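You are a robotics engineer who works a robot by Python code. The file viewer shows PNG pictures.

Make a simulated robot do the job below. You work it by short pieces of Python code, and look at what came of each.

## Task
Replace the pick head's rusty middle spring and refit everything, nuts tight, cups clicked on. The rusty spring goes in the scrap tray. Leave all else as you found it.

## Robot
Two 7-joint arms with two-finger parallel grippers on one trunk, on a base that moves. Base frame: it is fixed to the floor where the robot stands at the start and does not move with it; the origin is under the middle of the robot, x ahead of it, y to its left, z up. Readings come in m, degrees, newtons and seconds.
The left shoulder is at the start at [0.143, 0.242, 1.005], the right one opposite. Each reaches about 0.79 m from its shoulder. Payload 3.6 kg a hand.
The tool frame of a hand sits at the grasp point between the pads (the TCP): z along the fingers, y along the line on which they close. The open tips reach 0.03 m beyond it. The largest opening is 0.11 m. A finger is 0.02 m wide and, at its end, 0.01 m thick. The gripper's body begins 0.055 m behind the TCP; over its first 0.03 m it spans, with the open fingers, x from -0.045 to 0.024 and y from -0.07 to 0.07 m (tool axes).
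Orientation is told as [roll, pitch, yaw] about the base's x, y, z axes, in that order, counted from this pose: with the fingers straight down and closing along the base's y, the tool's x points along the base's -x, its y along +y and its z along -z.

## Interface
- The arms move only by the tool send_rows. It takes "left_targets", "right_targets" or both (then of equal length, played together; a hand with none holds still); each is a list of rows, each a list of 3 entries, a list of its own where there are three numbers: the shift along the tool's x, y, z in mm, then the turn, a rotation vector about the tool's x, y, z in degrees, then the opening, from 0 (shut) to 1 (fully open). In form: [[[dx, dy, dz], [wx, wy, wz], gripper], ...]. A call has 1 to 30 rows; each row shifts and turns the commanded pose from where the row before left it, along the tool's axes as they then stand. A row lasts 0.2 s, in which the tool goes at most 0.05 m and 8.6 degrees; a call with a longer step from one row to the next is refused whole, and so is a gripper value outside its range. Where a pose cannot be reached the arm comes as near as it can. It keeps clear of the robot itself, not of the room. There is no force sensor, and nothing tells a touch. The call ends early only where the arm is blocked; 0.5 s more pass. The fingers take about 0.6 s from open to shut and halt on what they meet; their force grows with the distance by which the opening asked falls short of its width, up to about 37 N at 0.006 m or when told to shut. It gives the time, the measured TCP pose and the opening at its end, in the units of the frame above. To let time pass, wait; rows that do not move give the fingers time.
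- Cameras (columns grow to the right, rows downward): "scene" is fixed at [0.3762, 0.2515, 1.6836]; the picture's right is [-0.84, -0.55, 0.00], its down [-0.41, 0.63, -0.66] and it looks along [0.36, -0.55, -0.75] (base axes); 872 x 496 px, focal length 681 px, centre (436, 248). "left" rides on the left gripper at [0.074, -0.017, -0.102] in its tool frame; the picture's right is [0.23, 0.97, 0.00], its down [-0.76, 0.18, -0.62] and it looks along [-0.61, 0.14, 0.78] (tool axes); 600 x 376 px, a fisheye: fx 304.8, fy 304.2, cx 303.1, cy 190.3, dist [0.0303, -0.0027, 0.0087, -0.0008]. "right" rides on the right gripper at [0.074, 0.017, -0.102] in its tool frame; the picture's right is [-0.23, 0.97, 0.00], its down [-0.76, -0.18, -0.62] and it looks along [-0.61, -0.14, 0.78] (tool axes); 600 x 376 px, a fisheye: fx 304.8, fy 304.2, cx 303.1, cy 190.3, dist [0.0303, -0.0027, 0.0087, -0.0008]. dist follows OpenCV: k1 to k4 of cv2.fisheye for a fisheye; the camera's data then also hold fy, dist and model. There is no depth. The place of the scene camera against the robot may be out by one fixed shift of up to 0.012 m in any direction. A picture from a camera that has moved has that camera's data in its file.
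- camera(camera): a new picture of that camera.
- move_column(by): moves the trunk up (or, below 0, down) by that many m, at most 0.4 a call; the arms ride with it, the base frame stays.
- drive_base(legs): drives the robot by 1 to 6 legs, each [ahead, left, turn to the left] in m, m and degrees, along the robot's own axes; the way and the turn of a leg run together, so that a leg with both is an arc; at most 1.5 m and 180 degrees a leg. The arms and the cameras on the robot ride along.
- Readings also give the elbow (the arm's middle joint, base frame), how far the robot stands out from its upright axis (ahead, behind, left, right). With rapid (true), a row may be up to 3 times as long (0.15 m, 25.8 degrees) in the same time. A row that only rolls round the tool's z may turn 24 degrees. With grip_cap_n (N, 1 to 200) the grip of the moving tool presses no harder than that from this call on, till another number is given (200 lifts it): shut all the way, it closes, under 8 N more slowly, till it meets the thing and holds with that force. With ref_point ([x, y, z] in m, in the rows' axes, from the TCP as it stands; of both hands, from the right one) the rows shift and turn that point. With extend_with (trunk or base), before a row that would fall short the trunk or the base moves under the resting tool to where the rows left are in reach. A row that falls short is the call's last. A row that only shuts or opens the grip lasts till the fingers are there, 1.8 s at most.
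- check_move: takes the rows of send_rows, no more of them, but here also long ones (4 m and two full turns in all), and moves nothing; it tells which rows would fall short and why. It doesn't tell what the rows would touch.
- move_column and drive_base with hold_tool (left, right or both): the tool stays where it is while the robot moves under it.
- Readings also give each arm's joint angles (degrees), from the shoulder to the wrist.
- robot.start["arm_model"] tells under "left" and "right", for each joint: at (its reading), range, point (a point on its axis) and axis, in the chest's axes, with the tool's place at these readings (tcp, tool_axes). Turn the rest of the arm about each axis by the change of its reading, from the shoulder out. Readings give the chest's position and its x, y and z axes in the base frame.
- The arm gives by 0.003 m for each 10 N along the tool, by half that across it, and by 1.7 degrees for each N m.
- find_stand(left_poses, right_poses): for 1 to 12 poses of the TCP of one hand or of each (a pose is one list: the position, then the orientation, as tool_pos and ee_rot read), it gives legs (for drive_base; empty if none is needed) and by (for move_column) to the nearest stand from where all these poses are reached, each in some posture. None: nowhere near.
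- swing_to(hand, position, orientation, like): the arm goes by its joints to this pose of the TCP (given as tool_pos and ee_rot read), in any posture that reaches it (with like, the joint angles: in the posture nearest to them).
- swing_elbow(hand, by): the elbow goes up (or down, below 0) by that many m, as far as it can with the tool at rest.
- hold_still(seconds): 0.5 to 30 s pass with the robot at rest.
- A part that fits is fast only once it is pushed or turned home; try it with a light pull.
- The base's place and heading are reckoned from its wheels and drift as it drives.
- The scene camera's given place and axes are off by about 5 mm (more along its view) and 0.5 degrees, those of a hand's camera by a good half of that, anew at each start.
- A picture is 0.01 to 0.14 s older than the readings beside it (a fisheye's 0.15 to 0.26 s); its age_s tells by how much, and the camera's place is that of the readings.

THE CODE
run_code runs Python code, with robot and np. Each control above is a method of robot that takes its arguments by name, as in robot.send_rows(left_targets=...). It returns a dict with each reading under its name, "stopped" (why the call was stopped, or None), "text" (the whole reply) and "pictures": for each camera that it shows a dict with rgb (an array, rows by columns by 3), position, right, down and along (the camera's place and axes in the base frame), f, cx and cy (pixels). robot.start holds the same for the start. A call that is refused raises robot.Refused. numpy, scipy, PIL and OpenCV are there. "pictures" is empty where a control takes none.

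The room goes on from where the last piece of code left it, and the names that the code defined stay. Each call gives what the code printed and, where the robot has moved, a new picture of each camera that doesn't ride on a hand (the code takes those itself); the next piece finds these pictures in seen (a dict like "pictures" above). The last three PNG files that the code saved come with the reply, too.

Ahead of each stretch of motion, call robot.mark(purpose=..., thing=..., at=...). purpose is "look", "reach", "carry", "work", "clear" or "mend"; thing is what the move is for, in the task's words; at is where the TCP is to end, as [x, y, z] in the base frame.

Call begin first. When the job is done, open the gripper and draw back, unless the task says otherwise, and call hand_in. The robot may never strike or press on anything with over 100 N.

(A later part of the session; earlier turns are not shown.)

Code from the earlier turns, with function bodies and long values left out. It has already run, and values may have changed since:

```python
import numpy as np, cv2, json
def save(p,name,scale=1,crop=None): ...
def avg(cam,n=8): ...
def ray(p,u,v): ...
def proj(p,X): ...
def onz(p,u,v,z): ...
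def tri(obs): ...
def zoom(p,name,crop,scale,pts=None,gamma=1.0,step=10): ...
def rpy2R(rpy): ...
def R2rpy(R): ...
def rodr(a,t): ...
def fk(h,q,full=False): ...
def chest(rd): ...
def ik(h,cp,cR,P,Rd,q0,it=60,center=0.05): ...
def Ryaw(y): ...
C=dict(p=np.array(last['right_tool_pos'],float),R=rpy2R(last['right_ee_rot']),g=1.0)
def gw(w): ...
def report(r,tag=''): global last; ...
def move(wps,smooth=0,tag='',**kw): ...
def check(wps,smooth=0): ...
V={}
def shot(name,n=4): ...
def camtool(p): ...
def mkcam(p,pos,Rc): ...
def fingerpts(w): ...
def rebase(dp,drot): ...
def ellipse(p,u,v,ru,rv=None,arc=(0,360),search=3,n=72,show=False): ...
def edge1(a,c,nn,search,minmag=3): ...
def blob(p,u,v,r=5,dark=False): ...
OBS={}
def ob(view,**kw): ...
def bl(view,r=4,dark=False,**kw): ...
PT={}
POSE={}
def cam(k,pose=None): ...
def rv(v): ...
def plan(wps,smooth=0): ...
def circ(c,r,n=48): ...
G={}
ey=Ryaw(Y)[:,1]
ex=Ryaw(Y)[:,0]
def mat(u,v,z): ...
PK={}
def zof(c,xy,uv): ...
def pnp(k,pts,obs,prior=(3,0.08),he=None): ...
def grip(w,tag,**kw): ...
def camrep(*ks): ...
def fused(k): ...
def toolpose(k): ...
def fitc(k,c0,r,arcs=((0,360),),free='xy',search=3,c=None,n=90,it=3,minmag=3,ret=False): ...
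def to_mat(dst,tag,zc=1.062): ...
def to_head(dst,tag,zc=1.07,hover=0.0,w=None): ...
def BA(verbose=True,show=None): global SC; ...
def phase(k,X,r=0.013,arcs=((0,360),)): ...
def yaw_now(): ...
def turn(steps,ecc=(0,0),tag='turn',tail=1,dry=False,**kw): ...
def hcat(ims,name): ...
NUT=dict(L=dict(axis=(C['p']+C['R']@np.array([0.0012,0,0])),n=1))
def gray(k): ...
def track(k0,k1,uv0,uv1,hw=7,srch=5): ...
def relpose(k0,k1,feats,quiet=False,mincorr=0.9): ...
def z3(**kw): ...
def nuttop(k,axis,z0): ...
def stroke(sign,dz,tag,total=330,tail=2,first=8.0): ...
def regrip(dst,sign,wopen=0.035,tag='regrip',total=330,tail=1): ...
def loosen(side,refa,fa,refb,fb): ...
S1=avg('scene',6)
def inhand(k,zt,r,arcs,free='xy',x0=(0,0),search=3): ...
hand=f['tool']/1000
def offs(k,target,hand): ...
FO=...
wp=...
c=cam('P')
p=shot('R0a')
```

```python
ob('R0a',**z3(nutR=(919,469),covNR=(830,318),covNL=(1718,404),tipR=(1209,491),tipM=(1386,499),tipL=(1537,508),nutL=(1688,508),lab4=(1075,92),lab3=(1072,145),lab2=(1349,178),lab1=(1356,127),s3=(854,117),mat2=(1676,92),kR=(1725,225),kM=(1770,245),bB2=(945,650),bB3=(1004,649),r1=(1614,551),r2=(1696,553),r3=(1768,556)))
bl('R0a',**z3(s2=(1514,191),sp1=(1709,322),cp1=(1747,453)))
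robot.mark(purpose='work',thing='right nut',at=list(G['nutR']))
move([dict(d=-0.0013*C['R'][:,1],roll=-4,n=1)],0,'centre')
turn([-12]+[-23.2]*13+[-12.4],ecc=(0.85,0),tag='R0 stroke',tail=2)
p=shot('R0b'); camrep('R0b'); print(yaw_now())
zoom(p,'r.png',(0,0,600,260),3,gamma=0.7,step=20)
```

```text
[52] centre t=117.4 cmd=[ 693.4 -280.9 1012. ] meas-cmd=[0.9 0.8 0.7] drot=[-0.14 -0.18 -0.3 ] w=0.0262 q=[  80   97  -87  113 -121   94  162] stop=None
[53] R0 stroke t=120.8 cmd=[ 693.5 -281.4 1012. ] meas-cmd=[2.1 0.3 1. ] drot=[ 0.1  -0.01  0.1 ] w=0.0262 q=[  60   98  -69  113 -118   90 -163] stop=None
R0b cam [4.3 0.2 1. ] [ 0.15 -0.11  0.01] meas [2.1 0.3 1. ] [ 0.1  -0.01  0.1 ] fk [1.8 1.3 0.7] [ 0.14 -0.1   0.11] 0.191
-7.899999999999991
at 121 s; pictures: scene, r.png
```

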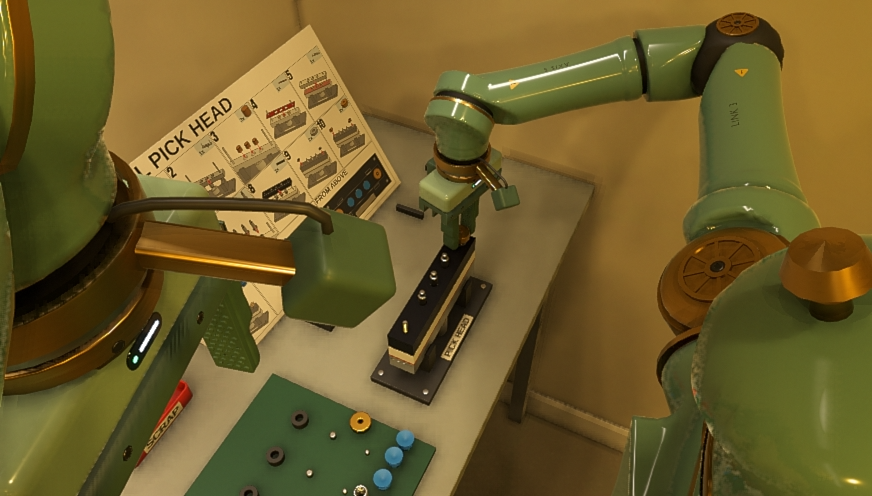

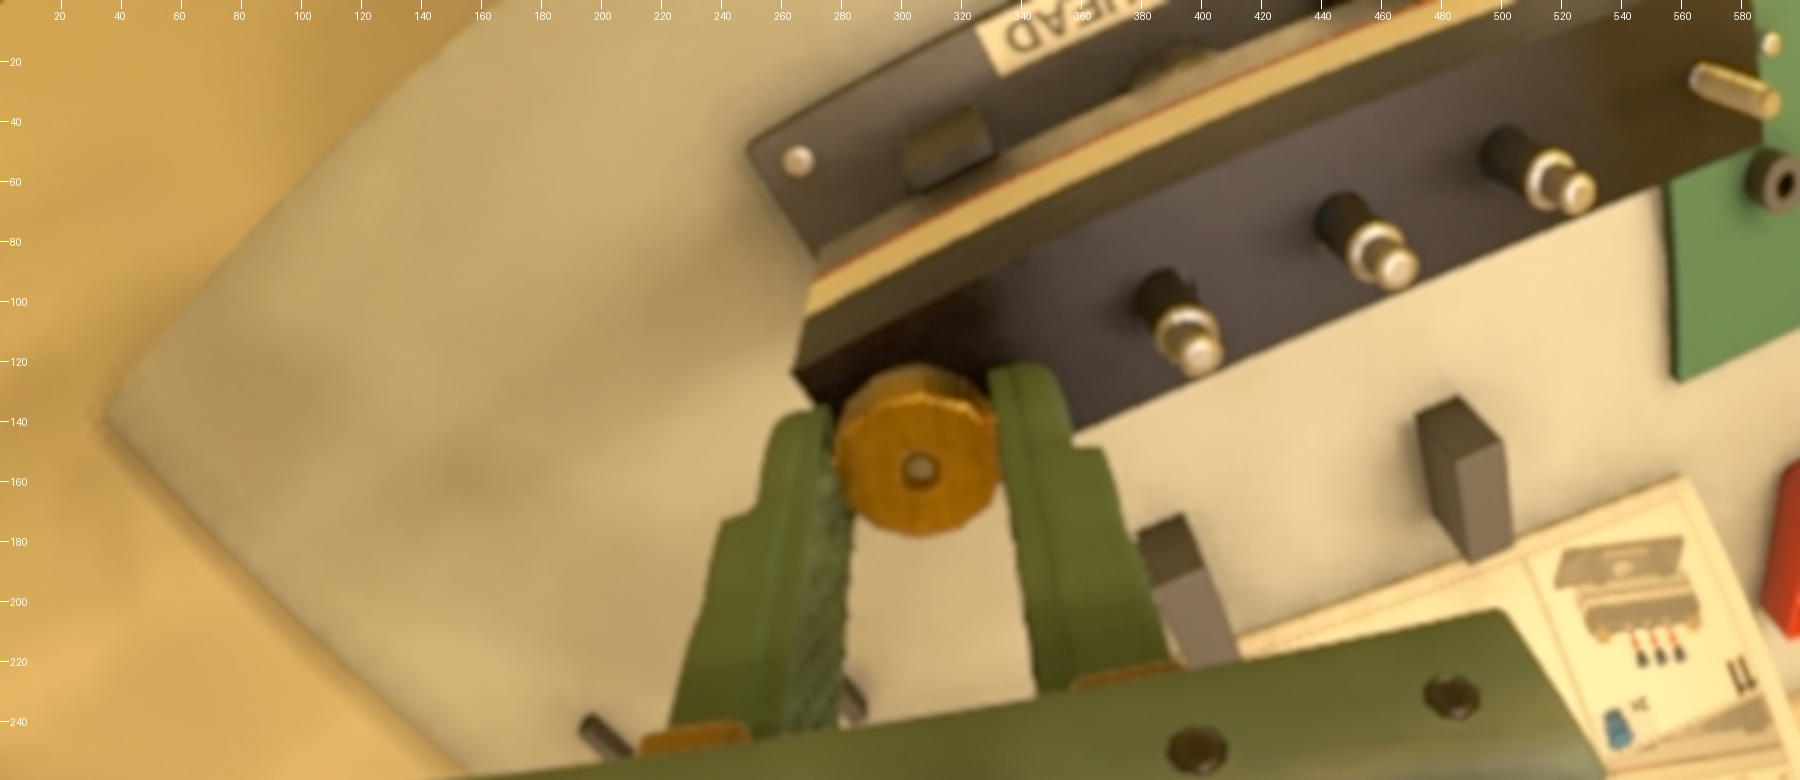

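```python
ob('R0b',**z3(covNR=(791,373),tipR=(1201,356),tipM=(1398,269),tipL=(1578,192),nutL=(1770,103),lab4=(975,28),lab3=(1001,76),s3=(798,160),mat1=(1680,382),bA2=(1456,463),bA3=(1502,442),bA1=(1474,563),bB3=(1203,566),r1=(1783,183)))
BA(show=('nutL','nutR','tipL','tipM','tipR','covNL','covFL','covNR','bA1','bA2','bA3','bB1','bB2','bB3','s1','s2','s3','s4'))
NUT['R']=dict(axis=C['p']+C['R']@np.array([0.00085,0,0]),n=1)
def f3(l): return [(u/3-.5,v/3-.5,z) for u,v,z in l]
FRa=f3([(854,117,.873),(1514,191,.873),(1080,97,.871),(1080,140,.871),(1345,170,.871),(1350,132,.871),(1210,135,.871),(815,80,.871),(842,255,.95),(1000,258,.95),(1150,268,.95),(1400,292,.95),(1610,325,.95),(1680,500,.99),(1725,225,.888),(1614,551,.878),(1696,553,.878),(950,596,.865),(1000,596,.865),(590,545,.867),(338,542,.867),(372,635,.867),(545,735,.88),(1676,95,.866)])
FRb=f3([(798,160,.873),(752,150,.871),(1001,70,.871),(1025,35,.871),(812,300,.95),(950,235,.95),(1150,140,.95),(1400,35,.95),(1765,100,.99),(1680,378,.866),(1457,400,.865),(1418,416,.865),(1502,442,.895),(1474,560,.895),(1180,517,.865),(590,720,.867),(1660,655,.9),(1618,728,.9),(1775,183,.878)])
for i in range(5):
    rise=loosen('R','R0a',FRa,'R0b',FRb)
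    if rise is None or rise>2.4 or rise<0.2: break
n=NUT['R']['n']-1
hcat([zoom(V[k],'t2.png',(255,75,350,185),6,gamma=0.7) for k in ('R0b',f'R{n-1}b',f'R{n}b')],'t2.png')
```

```text
HE [ 3.77 -0.77 -4.64 -0.05  0.11  0.12] sd [0.25 0.19 1.15 0.05 0.06 0.06] finger {'x': np.float64(0.009812090412312542), 'z': np.float64(0.029764026288927735)}
A [ 0.22  1.31 -1.1  -0.08 -0.01  0.09] vs cmd [ 1.4 -0.4 -0.3] {}
B [ 0.67 -0.28  0.25 -0.1  -0.06  0.04] vs cmd [0.4 0.2 0.3] {'nutR': [0.5, 1.0]}
v0 [-1.17 -0.13  2.04 -0.03  0.15  0.02] vs cmd [1.1 1.5 0.2] {}
C [-0.57  0.07 -0.34  0.01  0.02  0.03] vs cmd [ 0.3 -0.   0.1] {}
D [ 0.16  0.06 -0.35 -0.01 -0.   -0.04] vs cmd [ 1.6 -0.1 -0.2] {}
J [ 0.62 -0.11 -0.13  0.    0.03  0.67] vs cmd [ 1.  -0.1  0.3] {}
E [-0.53 -0.27 -0.12  0.    0.    0.02] vs cmd [1.7 0.6 1. ] {}
H [-0.11 -0.08  1.18 -0.01  0.    0.02] vs cmd [ 0.9  0.2 -0.4] {}
H3 [-0.45 -0.3  -0.16 -0.01 -0.04  0.04] vs cmd [ 1.9  0.7 -1.2] {}
F [-0.78  0.3  -0.28  0.01  0.   -0.  ] vs cmd [ 0.3  1.9 -0. ] {}
K4 [ 0.15 -0.21  0.8   0.05  0.06 -0.47] vs cmd [1.6 1.1 1.5] {'covNL': [-0.1, 1.1], 'nutR': [-0.0, -1.0], 'bB3': [-7.5, -0.1], 'bB1': [5.8, -0.1]}
K2 [-0.14 -0.33  0.76  0.18 -0.05 -0.03] vs cmd [1.4 0.9 0.5] {'spr': [0.2, 1.3], 'bA2': [3.6, 0.3], 'bA3': [-2.9, 0.2], 'bA1': [4.4, 0.7]}
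K3 [ 0.7   0.52  0.22  0.08  0.02 -0.42] vs cmd [1.9 1.2 0.9] {}
I2 [-0.34 -0.59  0.38  0.   -0.    0.01] vs cmd [ 1.5 -0.1 -0.6] {}
E2 [-0.34 -0.38  0.29 -0.   -0.    0.  ] vs cmd [ 1.5  0.2 -1.4] {}
M [-0.53 -0.52 -0.03  0.02  0.01  0.03] vs cmd [2.1 2.1 0.2] {}
N [-0.14 -0.31 -0.48  0.01 -0.01 -0.  ] vs cmd [ 0.7  1.7 -0.1] {}
O [ 0.13  0.02 -0.55  0.02  0.04  0.02] vs cmd [ 2.1  0.1 -1. ] {}
P [-0.07 -1.31 -0.18 -0.05 -0.16 -0.  ] vs cmd [1.3 0.4 1. ] {'mat1': [1.4, 0.4], 'bB2': [-1.4, -0.3], 'bA1': [-0.8, -1.3], 'bA2': [-7.5, 0.2], 'bA3': [4.3, 1.4]}
R0a [ 0.55  0.05 -0.3   0.06  0.06  0.09] vs cmd [2.7 0.3 0.2] {'covNR': [-1.1, 1.0], 'bB2': [2.4, -0.0], 'r2': [0.4, 0.9], 'cp1': [-28.3, -3.9]}
R0b [-0.39  0.48 -0.17 -0.04  0.01 -0.34] vs cmd [2.3 1.2 0.9] {'bA2': [-1.2, -0.9], 'bA3': [-0.9, 0.1], 'bA1': [0.2, -1.0], 'r1': [0.4, 0.9]}
nutL [ 673.9 -117.5  993.4] [0.2 0.2 1.2]
s2 [ 638.3 -105.9  872.6] [0.2 0.2 1.2]
s3 [ 662.8 -300.7  873. ] [0.3 0.3 1.3]
covNL [ 654.4 -104.3  975.6] [0.2 0.2 1.2]
covFL [ 689.6 -100.   974.9] [0.2 0.2 1.2]
covNR [ 679.3 -297.9  975.2] [0.3 0.3 1.2]
nutR [ 694.5 -279.9  994. ] [0.3 0.3 1.2]
s1 [705.7 -97.4 872.7] [0.3 0.3 1.2]
bA3 [ 803.4 -125.3  900.9] [1.1 0.8 1.9]
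bA2 [ 822.2 -132.   879.8] [0.6 0.7 1.5]
bA1 [ 867.9 -124.6  884.2] [1.1 0.9 1.9]
bB3 [ 824.7 -228.   891.5] [0.7 0.4 1.4]
bB2 [ 829.4 -245.7  890. ] [0.7 0.4 1.3]
bB1 [ 876.1 -239.1  891.8] [0.8 0.5 1.4]
tipL [ 680.3 -164.9  997.1] [0.2 0.2 1.2]
tipM [ 684.6 -199.1  997.4] [0.2 0.2 1.2]
s4 [ 730.6 -292.   871.8] [0.4 0.4 1.3]
tipR [ 689.1 -232.5  997.4] [0.2 0.2 1.2]
[54] R1 rewind t=124.9 cmd=[ 692.6 -281.3 1012.9] meas-cmd=[2.8 0.5 0.1] drot=[-0.09 -0.04 -0.2 ] w=0.0353 q=[  76   97  -82  113 -120   94  166] stop=None
[55] grip t=125.5 cmd=[ 692.6 -281.3 1012.9] meas-cmd=[ 1.1  0.6 -0.1] drot=[-0.22  0.02 -0.1 ] w=0.0262 q=[  76   98  -82  113 -120   94  166] stop=None
[56] R1 stroke t=129.2 cmd=[ 692.6 -281.3 1015.9] meas-cmd=[ 3.  -0.4 -2.2] drot=[-0.21 -0.07  0.1 ] w=0.0262 q=[  60   98  -68  113 -118   91 -163] stop=None
  R1a vs R0a: n=24/24 rms=0.13 T=[ 695.31 -279.86 1012.99] T-cmd=[2.69 1.42 0.07] sd=[0.07 0.1  0.09]
  R1b vs R0b: n=15/19 rms=0.09 T=[ 695.49 -280.87 1013.65] T-cmd=[ 2.86  0.41 -2.27] sd=[0.09 0.15 0.17]
   RISE 0.66
[57] R2 rewind t=133.1 cmd=[ 692.6 -281.3 1013.8] meas-cmd=[ 2.4 -0.3 -0.2] drot=[-0.28 -0.11 -0.2 ] w=0.0351 q=[  79   97  -85  113 -121   94  166] stop=None
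[58] grip t=133.7 cmd=[ 692.6 -281.3 1013.8] meas-cmd=[ 2.5 -0.5 -0.3] drot=[-0.41 -0.06 -0.1 ] w=0.0262 q=[  79   97  -85  113 -121   94  166] stop=None
[59] R2 stroke t=137.1 cmd=[ 692.6 -281.3 1016.8] meas-cmd=[ 2.3 -0.5 -0.2] drot=[-0.01 -0.1  -0.1 ] w=0.0262 q=[  59   98  -67  113 -118   91 -163] stop=None
  R2a vs R0a: n=24/24 rms=0.33 T=[ 695.49 -280.23 1014.84] T-cmd=[2.86 1.05 1.01] sd=[0.1  0.12 0.11]
  R2b vs R0b: n=8/19 rms=0.24 T=[ 695.17 -280.32 1016.56] T-cmd=[ 2.55  0.96 -0.28] sd=[0.16 0.39 0.35]
   RISE 1.72
[60] R3 rewind t=141.2 cmd=[ 692.6 -281.3 1014.8] meas-cmd=[ 1.1 -0.4  0.1] drot=[-0.09 -0.04 -0.1 ] w=0.0349 q=[  76   98  -82  113 -121   94  166] stop=None
[61] grip t=142.3 cmd=[ 692.6 -281.3 1014.8] meas-cmd=[ 1.6 -0.2  0.2] drot=[-0.22  0.02 -0.3 ] w=0.0261 q=[  76   98  -82  113 -121   94  166] stop=None
[62] R3 stroke t=145.8 cmd=[ 692.6 -281.3 1017.8] meas-cmd=[ 2.4  1.9 -1.9] drot=[-0.01 -0.1  -0.1 ] w=0.0261 q=[  62   98  -70  113 -118   91 -163] stop=None
  R3a vs R0a: n=24/24 rms=0.35 T=[ 695.54 -280.39 1015.54] T-cmd=[2.92 0.89 0.79] sd=[0.09 0.13 0.11]
  R3b vs R0b: n=17/19 rms=0.24 T=[ 695.38 -280.73 1016.69] T-cmd=[ 2.76  0.55 -1.06] sd=[0.11 0.16 0.16]
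   RISE 1.15
[63] R4 rewind t=149.8 cmd=[ 692.6 -281.3 1015.7] meas-cmd=[ 1.   1.5 -1.5] drot=[-0.28 -0.11 -0.  ] w=0.0353 q=[  78   98  -84  113 -121   94  166] stop=None
[64] grip t=150.4 cmd=[ 692.6 -281.3 1015.7] meas-cmd=[ 1.5  1.1 -1.7] drot=[-0.28 -0.11 -0.  ] w=0.026 q=[  78   98  -84  113 -121   94  166] stop=None
[65] R4 stroke t=153.9 cmd=[ 692.6 -281.3 1018.7] meas-cmd=[ 1.4 -0.1  0.6] drot=[-0.35 -0.35 -0.1 ] w=0.026 q=[  61   98  -68  113 -118   91 -163] stop=None
  R4a vs R0a: n=24/24 rms=0.31 T=[ 695.4  -280.19 1015.4 ] T-cmd=[ 2.78  1.09 -0.27] sd=[0.09 0.14 0.11]
  R4b vs R0b: n=16/19 rms=0.22 T=[ 695.26 -280.15 1018.93] T-cmd=[2.64 1.13 0.26] sd=[0.1  0.18 0.17]
   RISE 3.54
at 154 s; pictures: scene, t2.png
```

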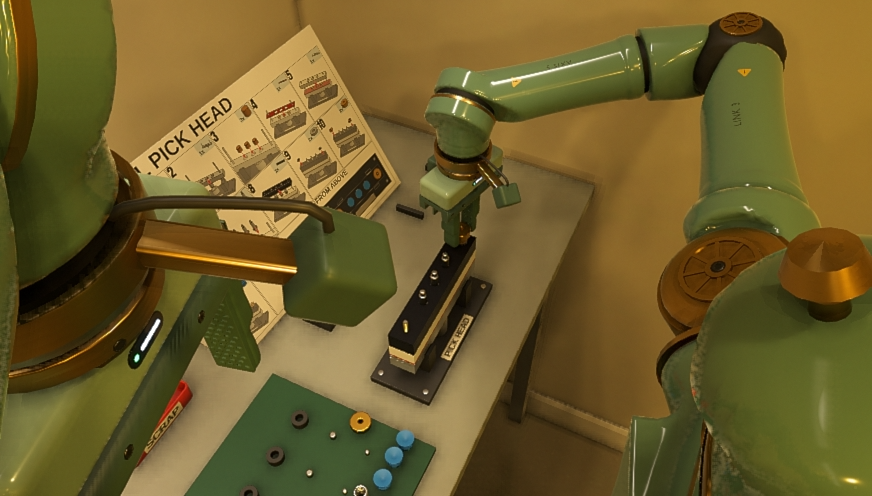

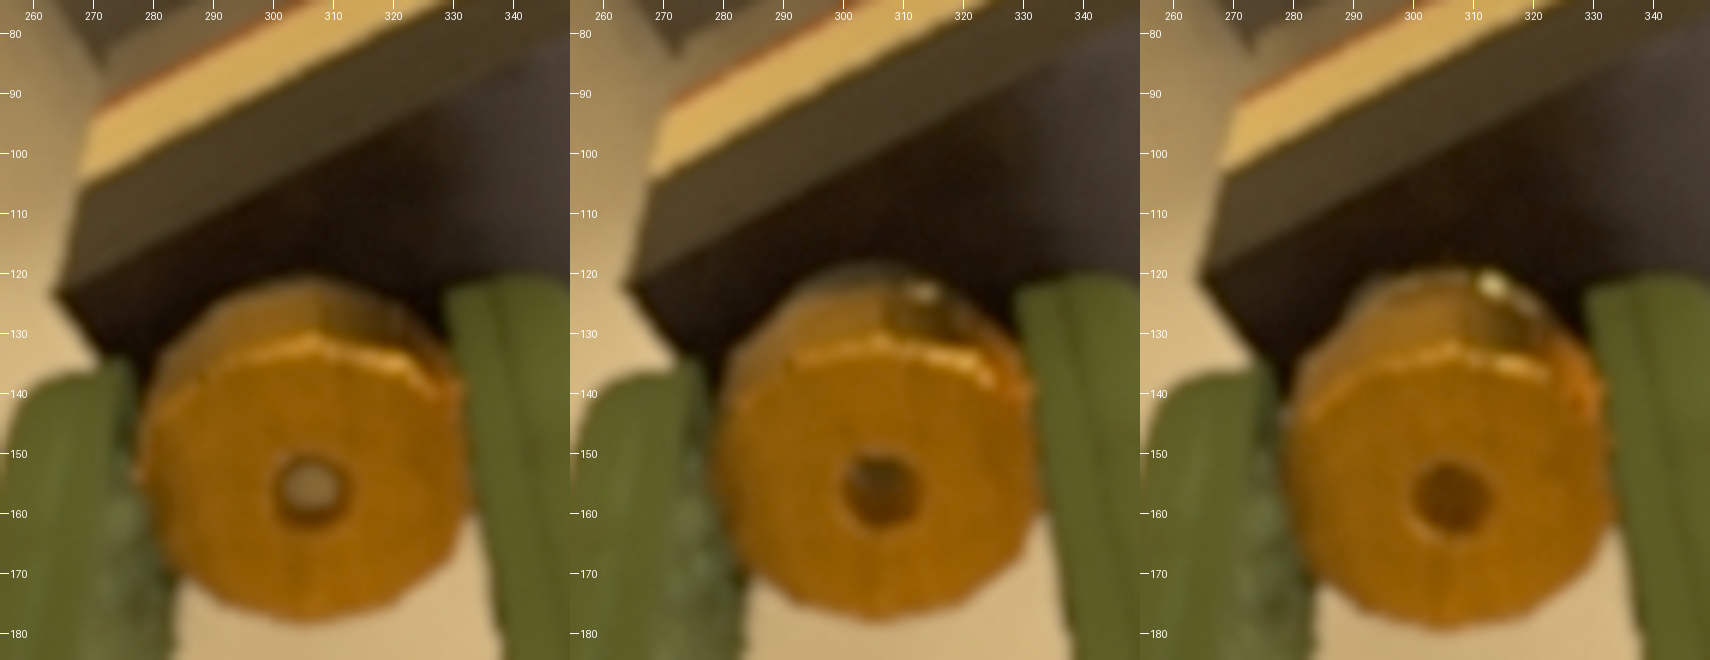

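```python
for k in ('K4','K2','P','R0a','R0b','S'):
    for n in list(OBS[k]):
        if n[:2] in ('bA','bB'): OBS[k].pop(n)
OBS['R0a']['cp2']=OBS['R0a'].pop('cp1')
PK['nutR']=mat(216,22,0.8980)
robot.mark(purpose='carry',thing='right nut',at=list(PK['nutR']))
dst=PK['nutR']
r=move([dict(d=[0.0006,0,0.008],v=4),dict(d=[0,0,0.022],v=8),dict(d=[0.004,0.004,0.015],v=18),dict(p=np.r_[0.775,-0.06,1.05]),dict(p=dst+[0,-0.003,0.08],yaw=7.1),dict(p=dst+[0,0,0.03],v=26),dict(p=dst+[0,0,0.004],v=13),dict(p=dst,n=1),dict(n=2)],1,'nutR down')
p=shot('T'); c=cam('T'); camrep('T')
zoom(p,'r.png',(0,0,600,260),3,proj(c,np.vstack([PT[k] for k in ('sp1','sp2','cp1','cp2','r1','r2','mat1','s1')])),gamma=0.7,step=20)
hcat([zoom(V[k],'t2.png',(270,20,590,185),3,gamma=0.6) for k in ('R0a','R4a')],'t2.png')
```

```text
[66] nutR down t=159.0 cmd=[797.7  -2.5 898. ] meas-cmd=[1.8 0.8 0.9] drot=[-0.2  -0.02 -0.2 ] w=0.026 q=[  70   43  -81   80 -135   94 -157] stop=None
T cam [ 3.6 -0.3 -0.2] [-0.08 -0.02 -0.16] meas [1.8 0.8 0.9] [-0.2  -0.02 -0.2 ] fk [1.5 0.8 1.5] [-0.06 -0.1  -0.16] 0.186
at 159 s; pictures: scene, r.png, t2.png
```

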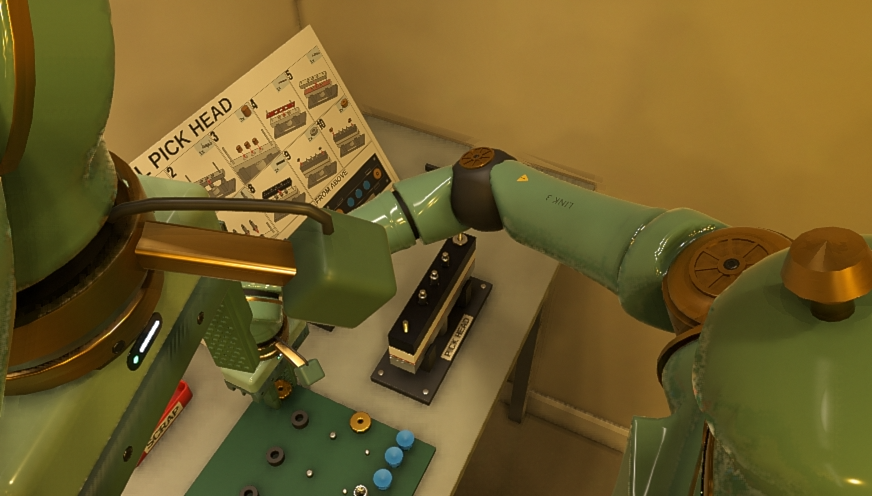

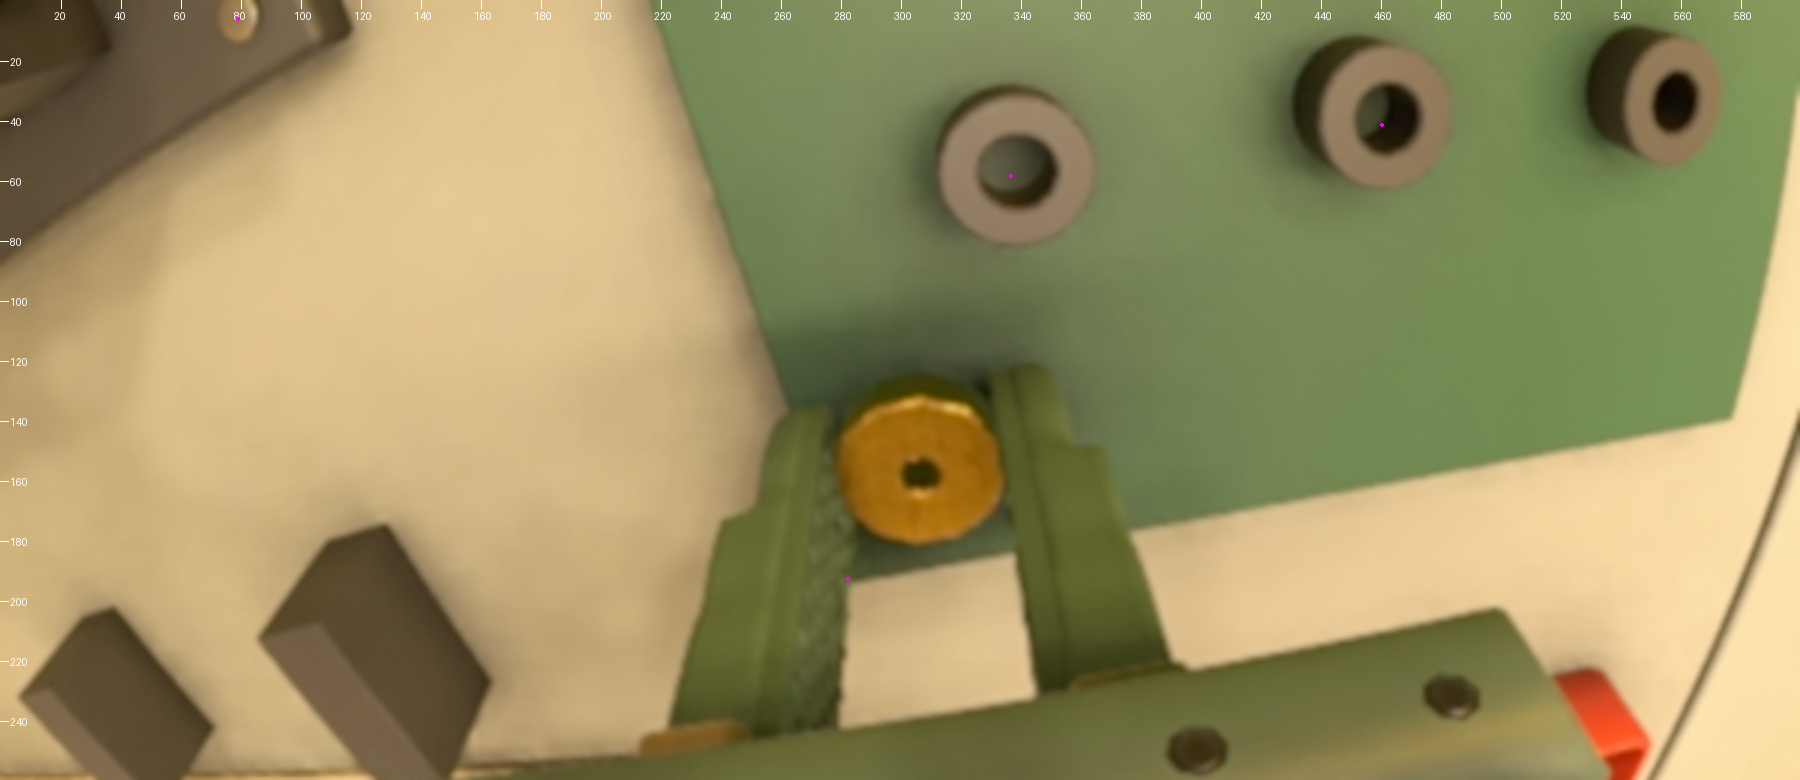

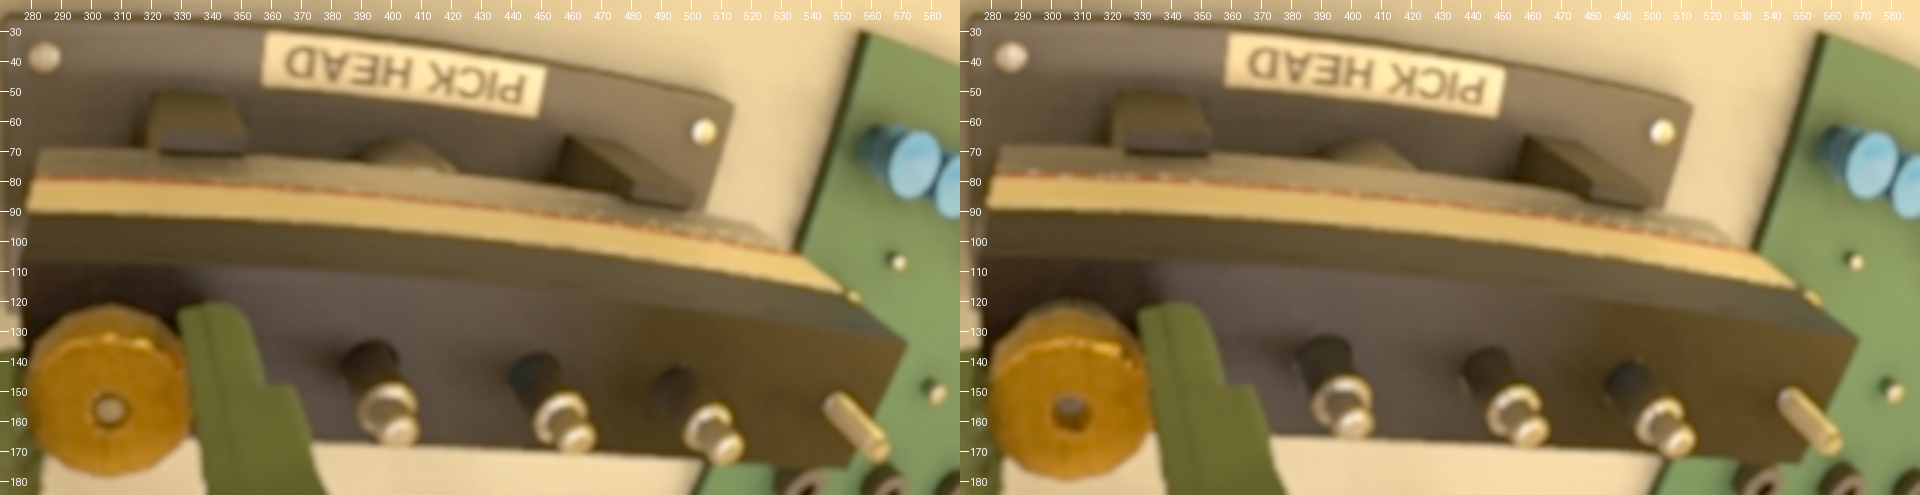

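```python
robot.mark(purpose='clear',thing='right nut',at=list(PK['nutR']+[0,0,0.04]))
grip(0.034,'release nutR'); shot('T2'); zoom(V['T2'],'e2.png',(240,100,380,200),4,gamma=0.7)
G['washR']=np.array([0.6945-0.0012,-0.2799-0.0012,1.0042])
robot.mark(purpose='reach',thing='right washer',at=list(G['washR']))
r=move([dict(d=[0,0,0.04],v=20),dict(p=np.r_[0.785,-0.03,1.02],roll=24,n=3),dict(p=np.r_[0.735,-0.21,1.06],roll=42,n=6,w=0.029),dict(p=G['washR']+[0.003,0.003,0.04],roll=24,n=3),dict(p=G['washR']+[0,0,0.010],n=2),dict(n=2)],2,'washR hover')
p=shot('U'); c=cam('U'); camrep('U'); print(yaw_now())
f=fitc('U',np.r_[PT['nutR'][:2],0.979],0.0103,((-130,130),),'xyr',search=4)
zoom(p,'r.png',(220,0,420,200),6,np.vstack([f['uv'],proj(c,np.array([PT[k] for k in ('nutR','covNR','tipR','tipM','s3','s4')]))]),gamma=0.7)
S2=avg('scene',6)
hcat([zoom(s_,'t2.png',(375,270,455,380),9,gamma=0.6) for s_ in (S1,S2)],'t2.png')
```

```text
[67] release nutR t=159.6 cmd=[797.7  -2.5 898. ] meas-cmd=[3.1 0.6 0.2] drot=[-0.1  -0.01 -0.2 ] w=0.034 q=[  70   43  -81   80 -135   94 -157] stop=None
   shift in tool axes mm [-1.27 -0.36  0.7 ] cam [-0.38 -0.15  0.6 ]
[68] washR hover t=163.9 cmd=[ 693.3 -281.1 1014.2] meas-cmd=[ 1.9  0.6 -1. ] drot=[-0.11  0.09 -0.1 ] w=0.0289 q=[  69   97  -77  112 -119   92  -88] stop=None
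U cam [ 5.2  0.1 -2.4] [-0.03  0.07 -0.14] meas [ 1.9  0.6 -1. ] [-0.11  0.09 -0.1 ] fk [ 1.9  0.6 -1.6] [-0.07  0.07 -0.  ] 0.168
-82.90000000000006
  U circle W=[ 694.5 -280.6  979. ] r=10.27 tool=[-0.07 -1.83 33.58] n=65/65 mad=0.33
at 164 s; pictures: scene, e2.png, r.png, t2.png
```

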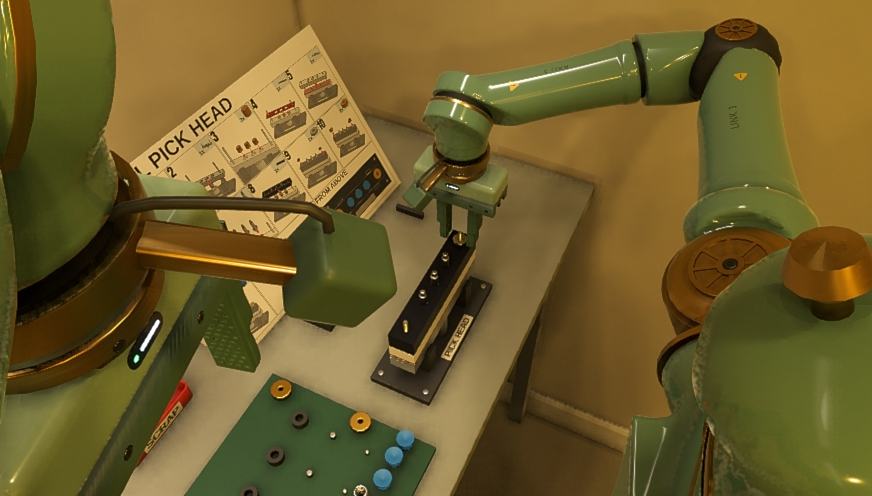

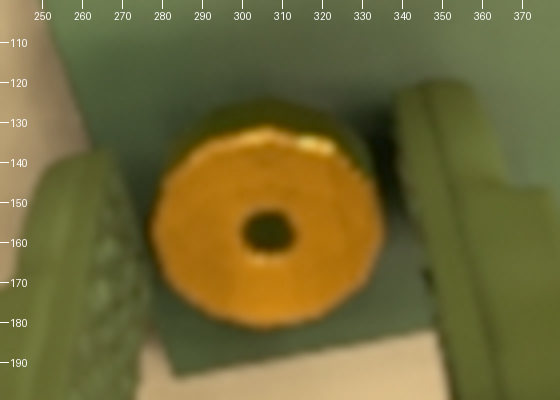

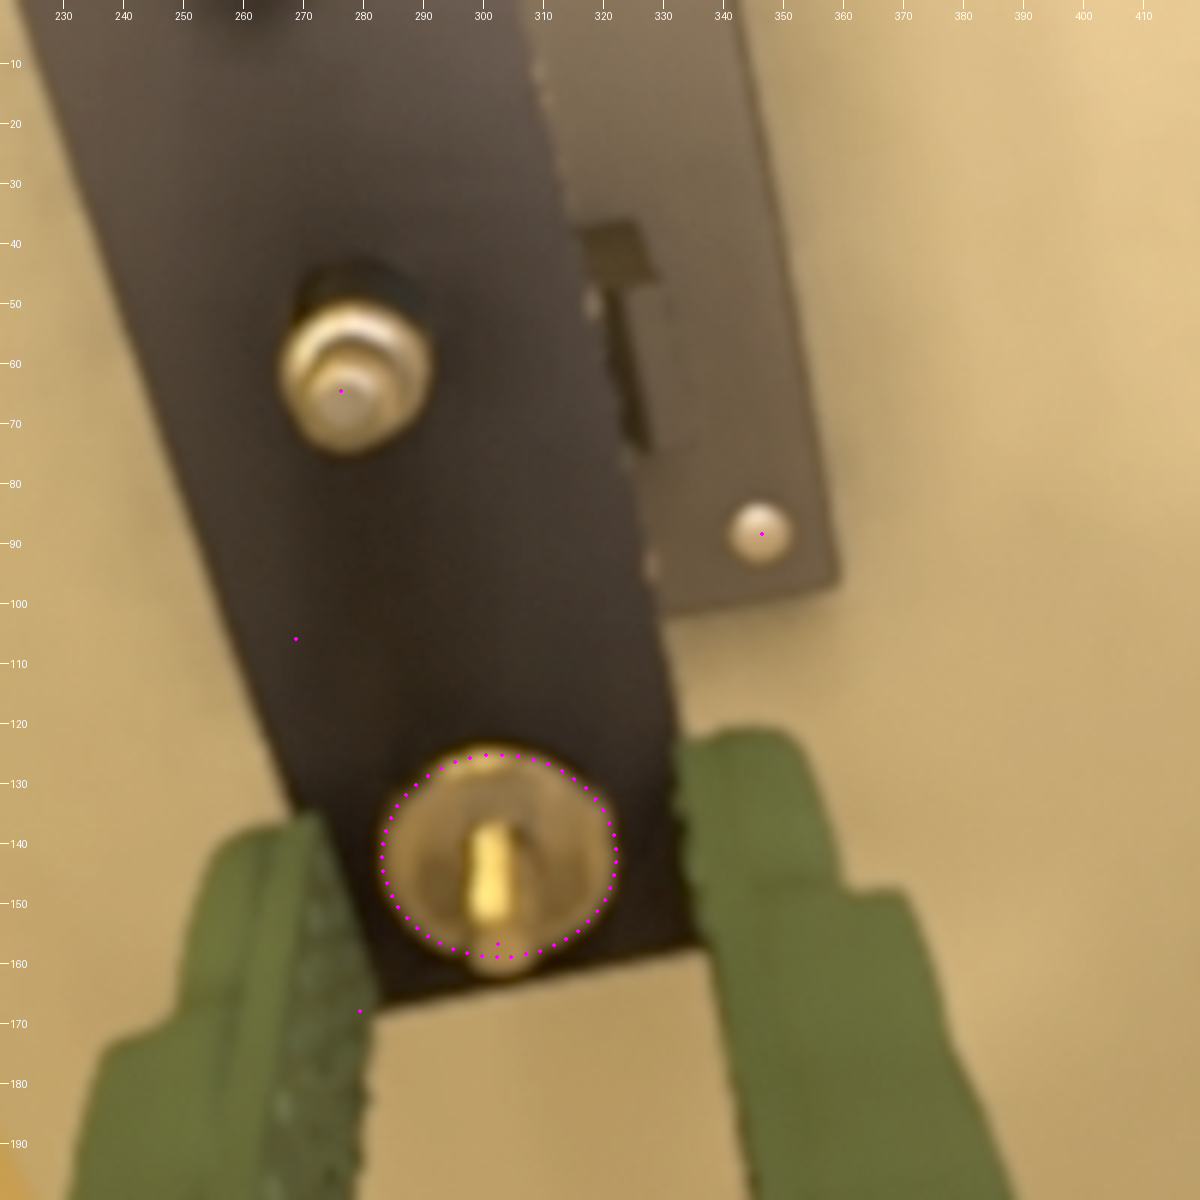

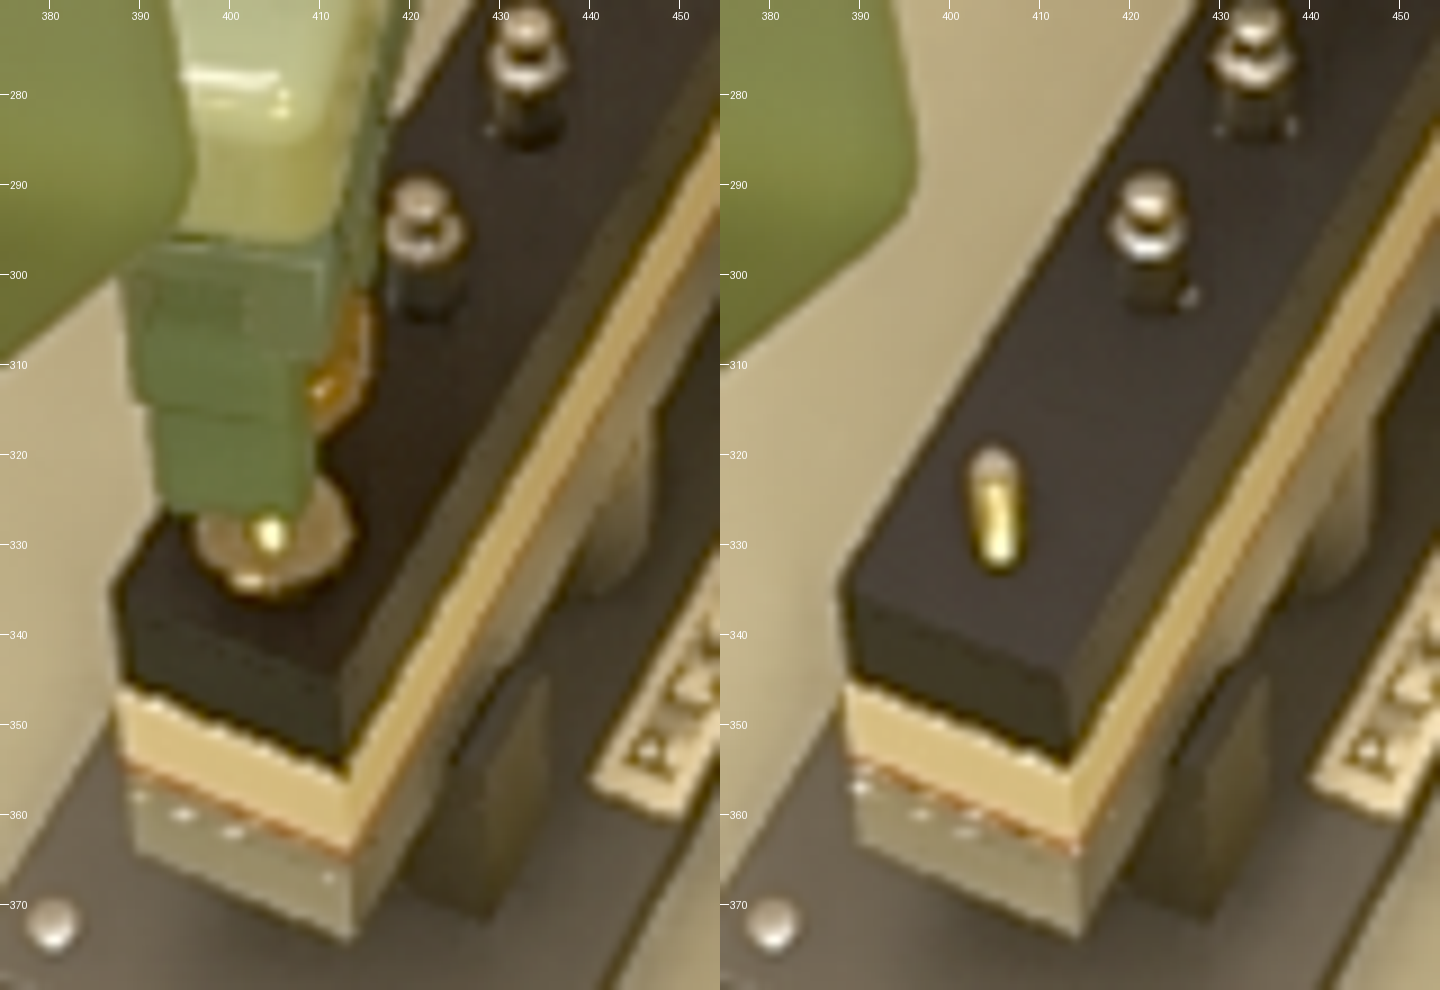

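```python
G['washR']=np.r_[C['p'][:2],1.0062]-0.0018*ey
r=move([dict(p=G['washR']+[0,0,0.003],n=1),dict(p=G['washR'],n=1),dict(n=1)],0,'washR pre')
d=grip(0.012,'washR grip'); shot('U2')
FU=[(346,88,.873),(358,95,.871),(350,50,.871),(278,60,.993),(240,50,.975),(255,90,.975),(305,163,.975),(325,40,.92)]
relpose('U','U2',FU,mincorr=0.8); zt_R=(POSE['U2'][0][2]-0.979)*1000; print(zt_R)
f=inhand('U2',zt_R,0.0103,((-60,60),(120,160),(200,240)))
robot.mark(purpose='carry',thing='right washer',at=list(np.r_[PT['pegB'][:2],0.904]))
r=move([dict(d=[0,0,0.016],v=5),dict(d=[0,0,0.012],v=12),dict(n=2)],0,'washR lift'); shot('U3')
f=inhand('U3',zt_R,0.0103,((120,240),))
hcat([zoom(V[k],'t2.png',(265,75,350,185),6,gamma=0.7) for k in ('U2','U3')],'t2.png')
```

```text
[69] washR pre t=164.8 cmd=[ 691.5 -281.3 1006.2] meas-cmd=[ 1.4 -0.6 -1. ] drot=[ 0. -0. -0.] w=0.0289 q=[  69   98  -78  113 -119   90  -88] stop=None
[70] washR grip t=165.5 cmd=[ 691.5 -281.3 1006.2] meas-cmd=[ 1.8 -0.7 -1. ] drot=[ 0. -0. -0.] w=0.0184 q=[  69   98  -78  113 -119   90  -88] stop=None
   shift in tool axes mm [-0.15  0.38 -0.  ] cam [-0.33  0.26 -0.1 ]
  U2 vs U: n=8/8 rms=0.20 T=[ 694.01 -281.1  1005.33] T-cmd=[ 2.5   0.22 -0.87] sd=[0.12 0.1  0.24]
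26.327370292276054
  U2 circle W=[ 694.1 -280.9  979. ] r=10.30 tool=[ 0.22  0.22 26.33] n=46/50 mad=0.29
[71] washR lift t=167.1 cmd=[ 691.5 -281.3 1034.2] meas-cmd=[ 0.9  0.6 -0.4] drot=[ 0. -0. -0.] w=0.018 q=[  70   99  -74  114 -119   96  -90] stop=None
  U3 circle W=[ 692.7 -279.6 1008.2] r=10.30 tool=[ 0.82 -0.06 26.33] n=28/30 mad=0.06
at 167 s; pictures: scene, t2.png
```

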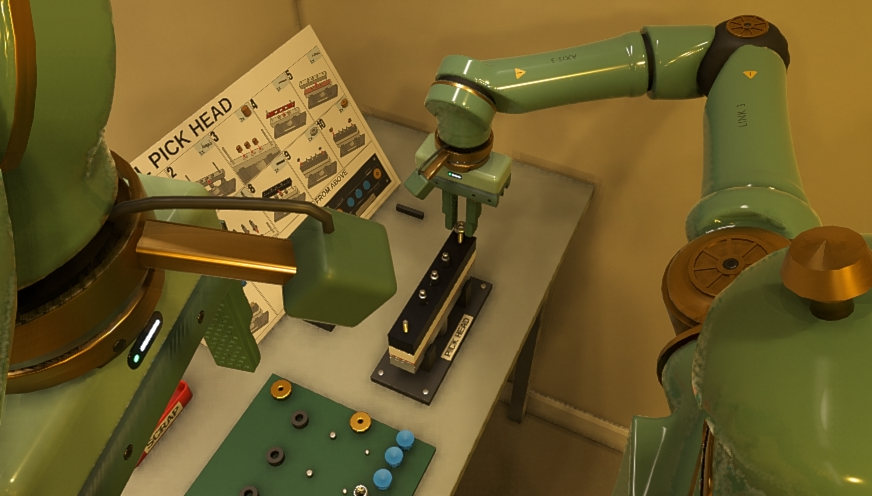

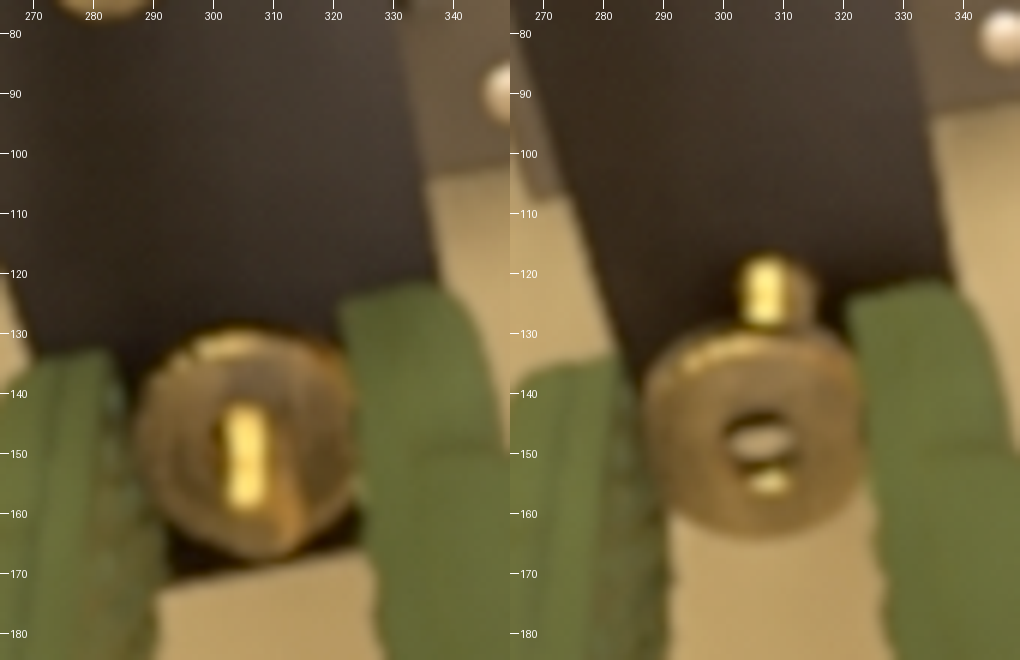

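```python
dst=np.r_[PT['pegB'][:2],0.9125]-[0.0014,0.0003,0]-0.0005*ex
r=move([dict(p=np.r_[0.692,-0.262,1.055],v=26),dict(p=np.r_[0.655,-0.07,1.05]),dict(p=dst+[0.006,-0.02,0.075]),dict(p=dst+[0,0,0.03],v=28),dict(p=dst,v=12),dict(n=2)],2,'pegB near')
p=shot('W'); c=cam('W'); camrep('W')
f=inhand('W',zt_R,0.0103,((120,240),))
zoom(p,'r.png',(240,0,560,240),5,np.vstack([f['uv'],proj(c,np.array([PT[k] for k in ('pegA','pegB','sp1','sp2','sp3','spr','cp2','cp3','cp1','r3')]))]),gamma=0.7)
```

```text
[72] pegB near t=171.7 cmd=[586.5 125.5 912.5] meas-cmd=[ 1.3 -0.3 -0.9] drot=[ 0. -0. -0.] w=0.018 q=[  70   30  -91  113 -149  105  -25] stop=None
W cam [ 1.7 -1.  -1.4] [-0.02  0.07 -0.06] meas [ 1.3 -0.3 -0.9] [ 0. -0. -0.] fk [ 1.1  0.4 -0.3] [ 0.01 -0.1  -0.01] 0.184
  W circle W=[587.6 125.7 885.1] r=10.30 tool=[ 0.34  0.23 26.33] n=30/30 mad=0.39
at 172 s; pictures: scene, r.png
```

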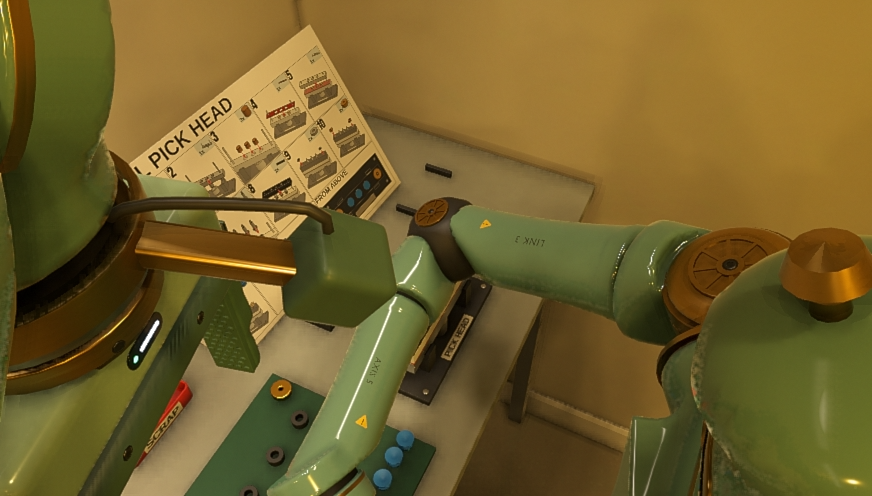

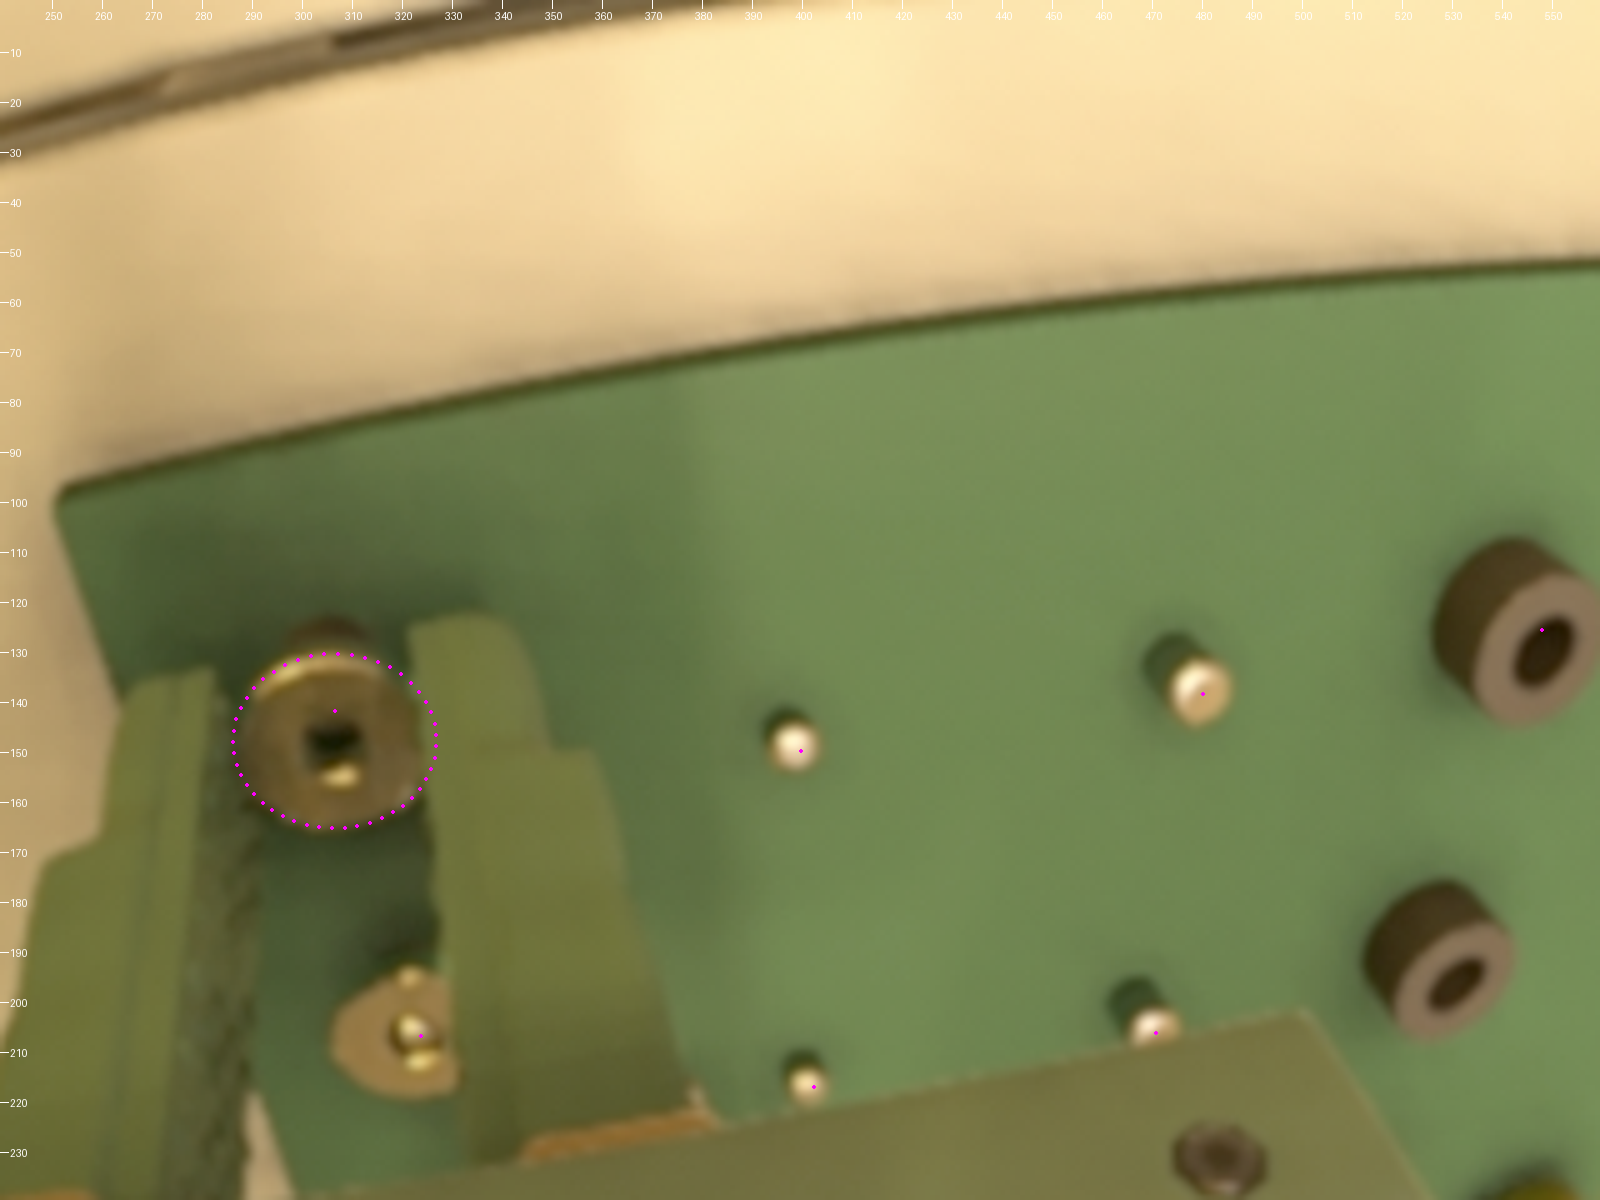

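```python
o=dict(sp3=(398.4,148.8),cp3=(479.3,137.8),sp2=(401,216.6),pegA=(322.5,206))
pnp('W',[PT[k] for k in o],list(o.values()),prior=(1.5,0.1))
hand=np.array([0.6,0.0,zt_R])/1000; d=offs('W',PT['pegB'],hand)
zrest=0.8743+0.004+zt_R/1000
r=move([dict(d=[d[0],d[1],-0.0015],n=1),dict(d=[0,0,zrest-POSE['W'][0][2]+0.0012],n=2),dict(n=2)],0,'pegB on'); shot('W2')
FW=[(398,148,.872),(478,136,.873),(401,215,.872),(252,99,.866),(350,76,.866),(450,62,.866),(545,128,.878),(529,195,.878),(321,207,.878)]
relpose('W','W2',FW,mincorr=0.8); d=offs('W2',PT['pegB'],hand)
zoom(V['W2'],'r.png',(265,100,350,185),8,gamma=0.6)
```

```text
W pnp [ 1.68 -0.72 -0.92  0.    0.02  0.03] rms 0.16
  target - held part (mm) [-0.25  0.92 -5.79]
[73] pegB on t=172.8 cmd=[586.2 126.5 905.3] meas-cmd=[0.4 0.2 0.2] drot=[-0.1  -0.01 -0.  ] w=0.018 q=[  69   30  -91  112 -149  104  -25] stop=None
  W2 vs W: n=8/9 rms=0.07 T=[588.05 126.03 905.47] T-cmd=[ 1.82 -0.44  0.22] sd=[0.1  0.11 0.18]
  target - held part (mm) [-0.2  -0.28  0.31]
at 173 s; pictures: scene, r.png
```

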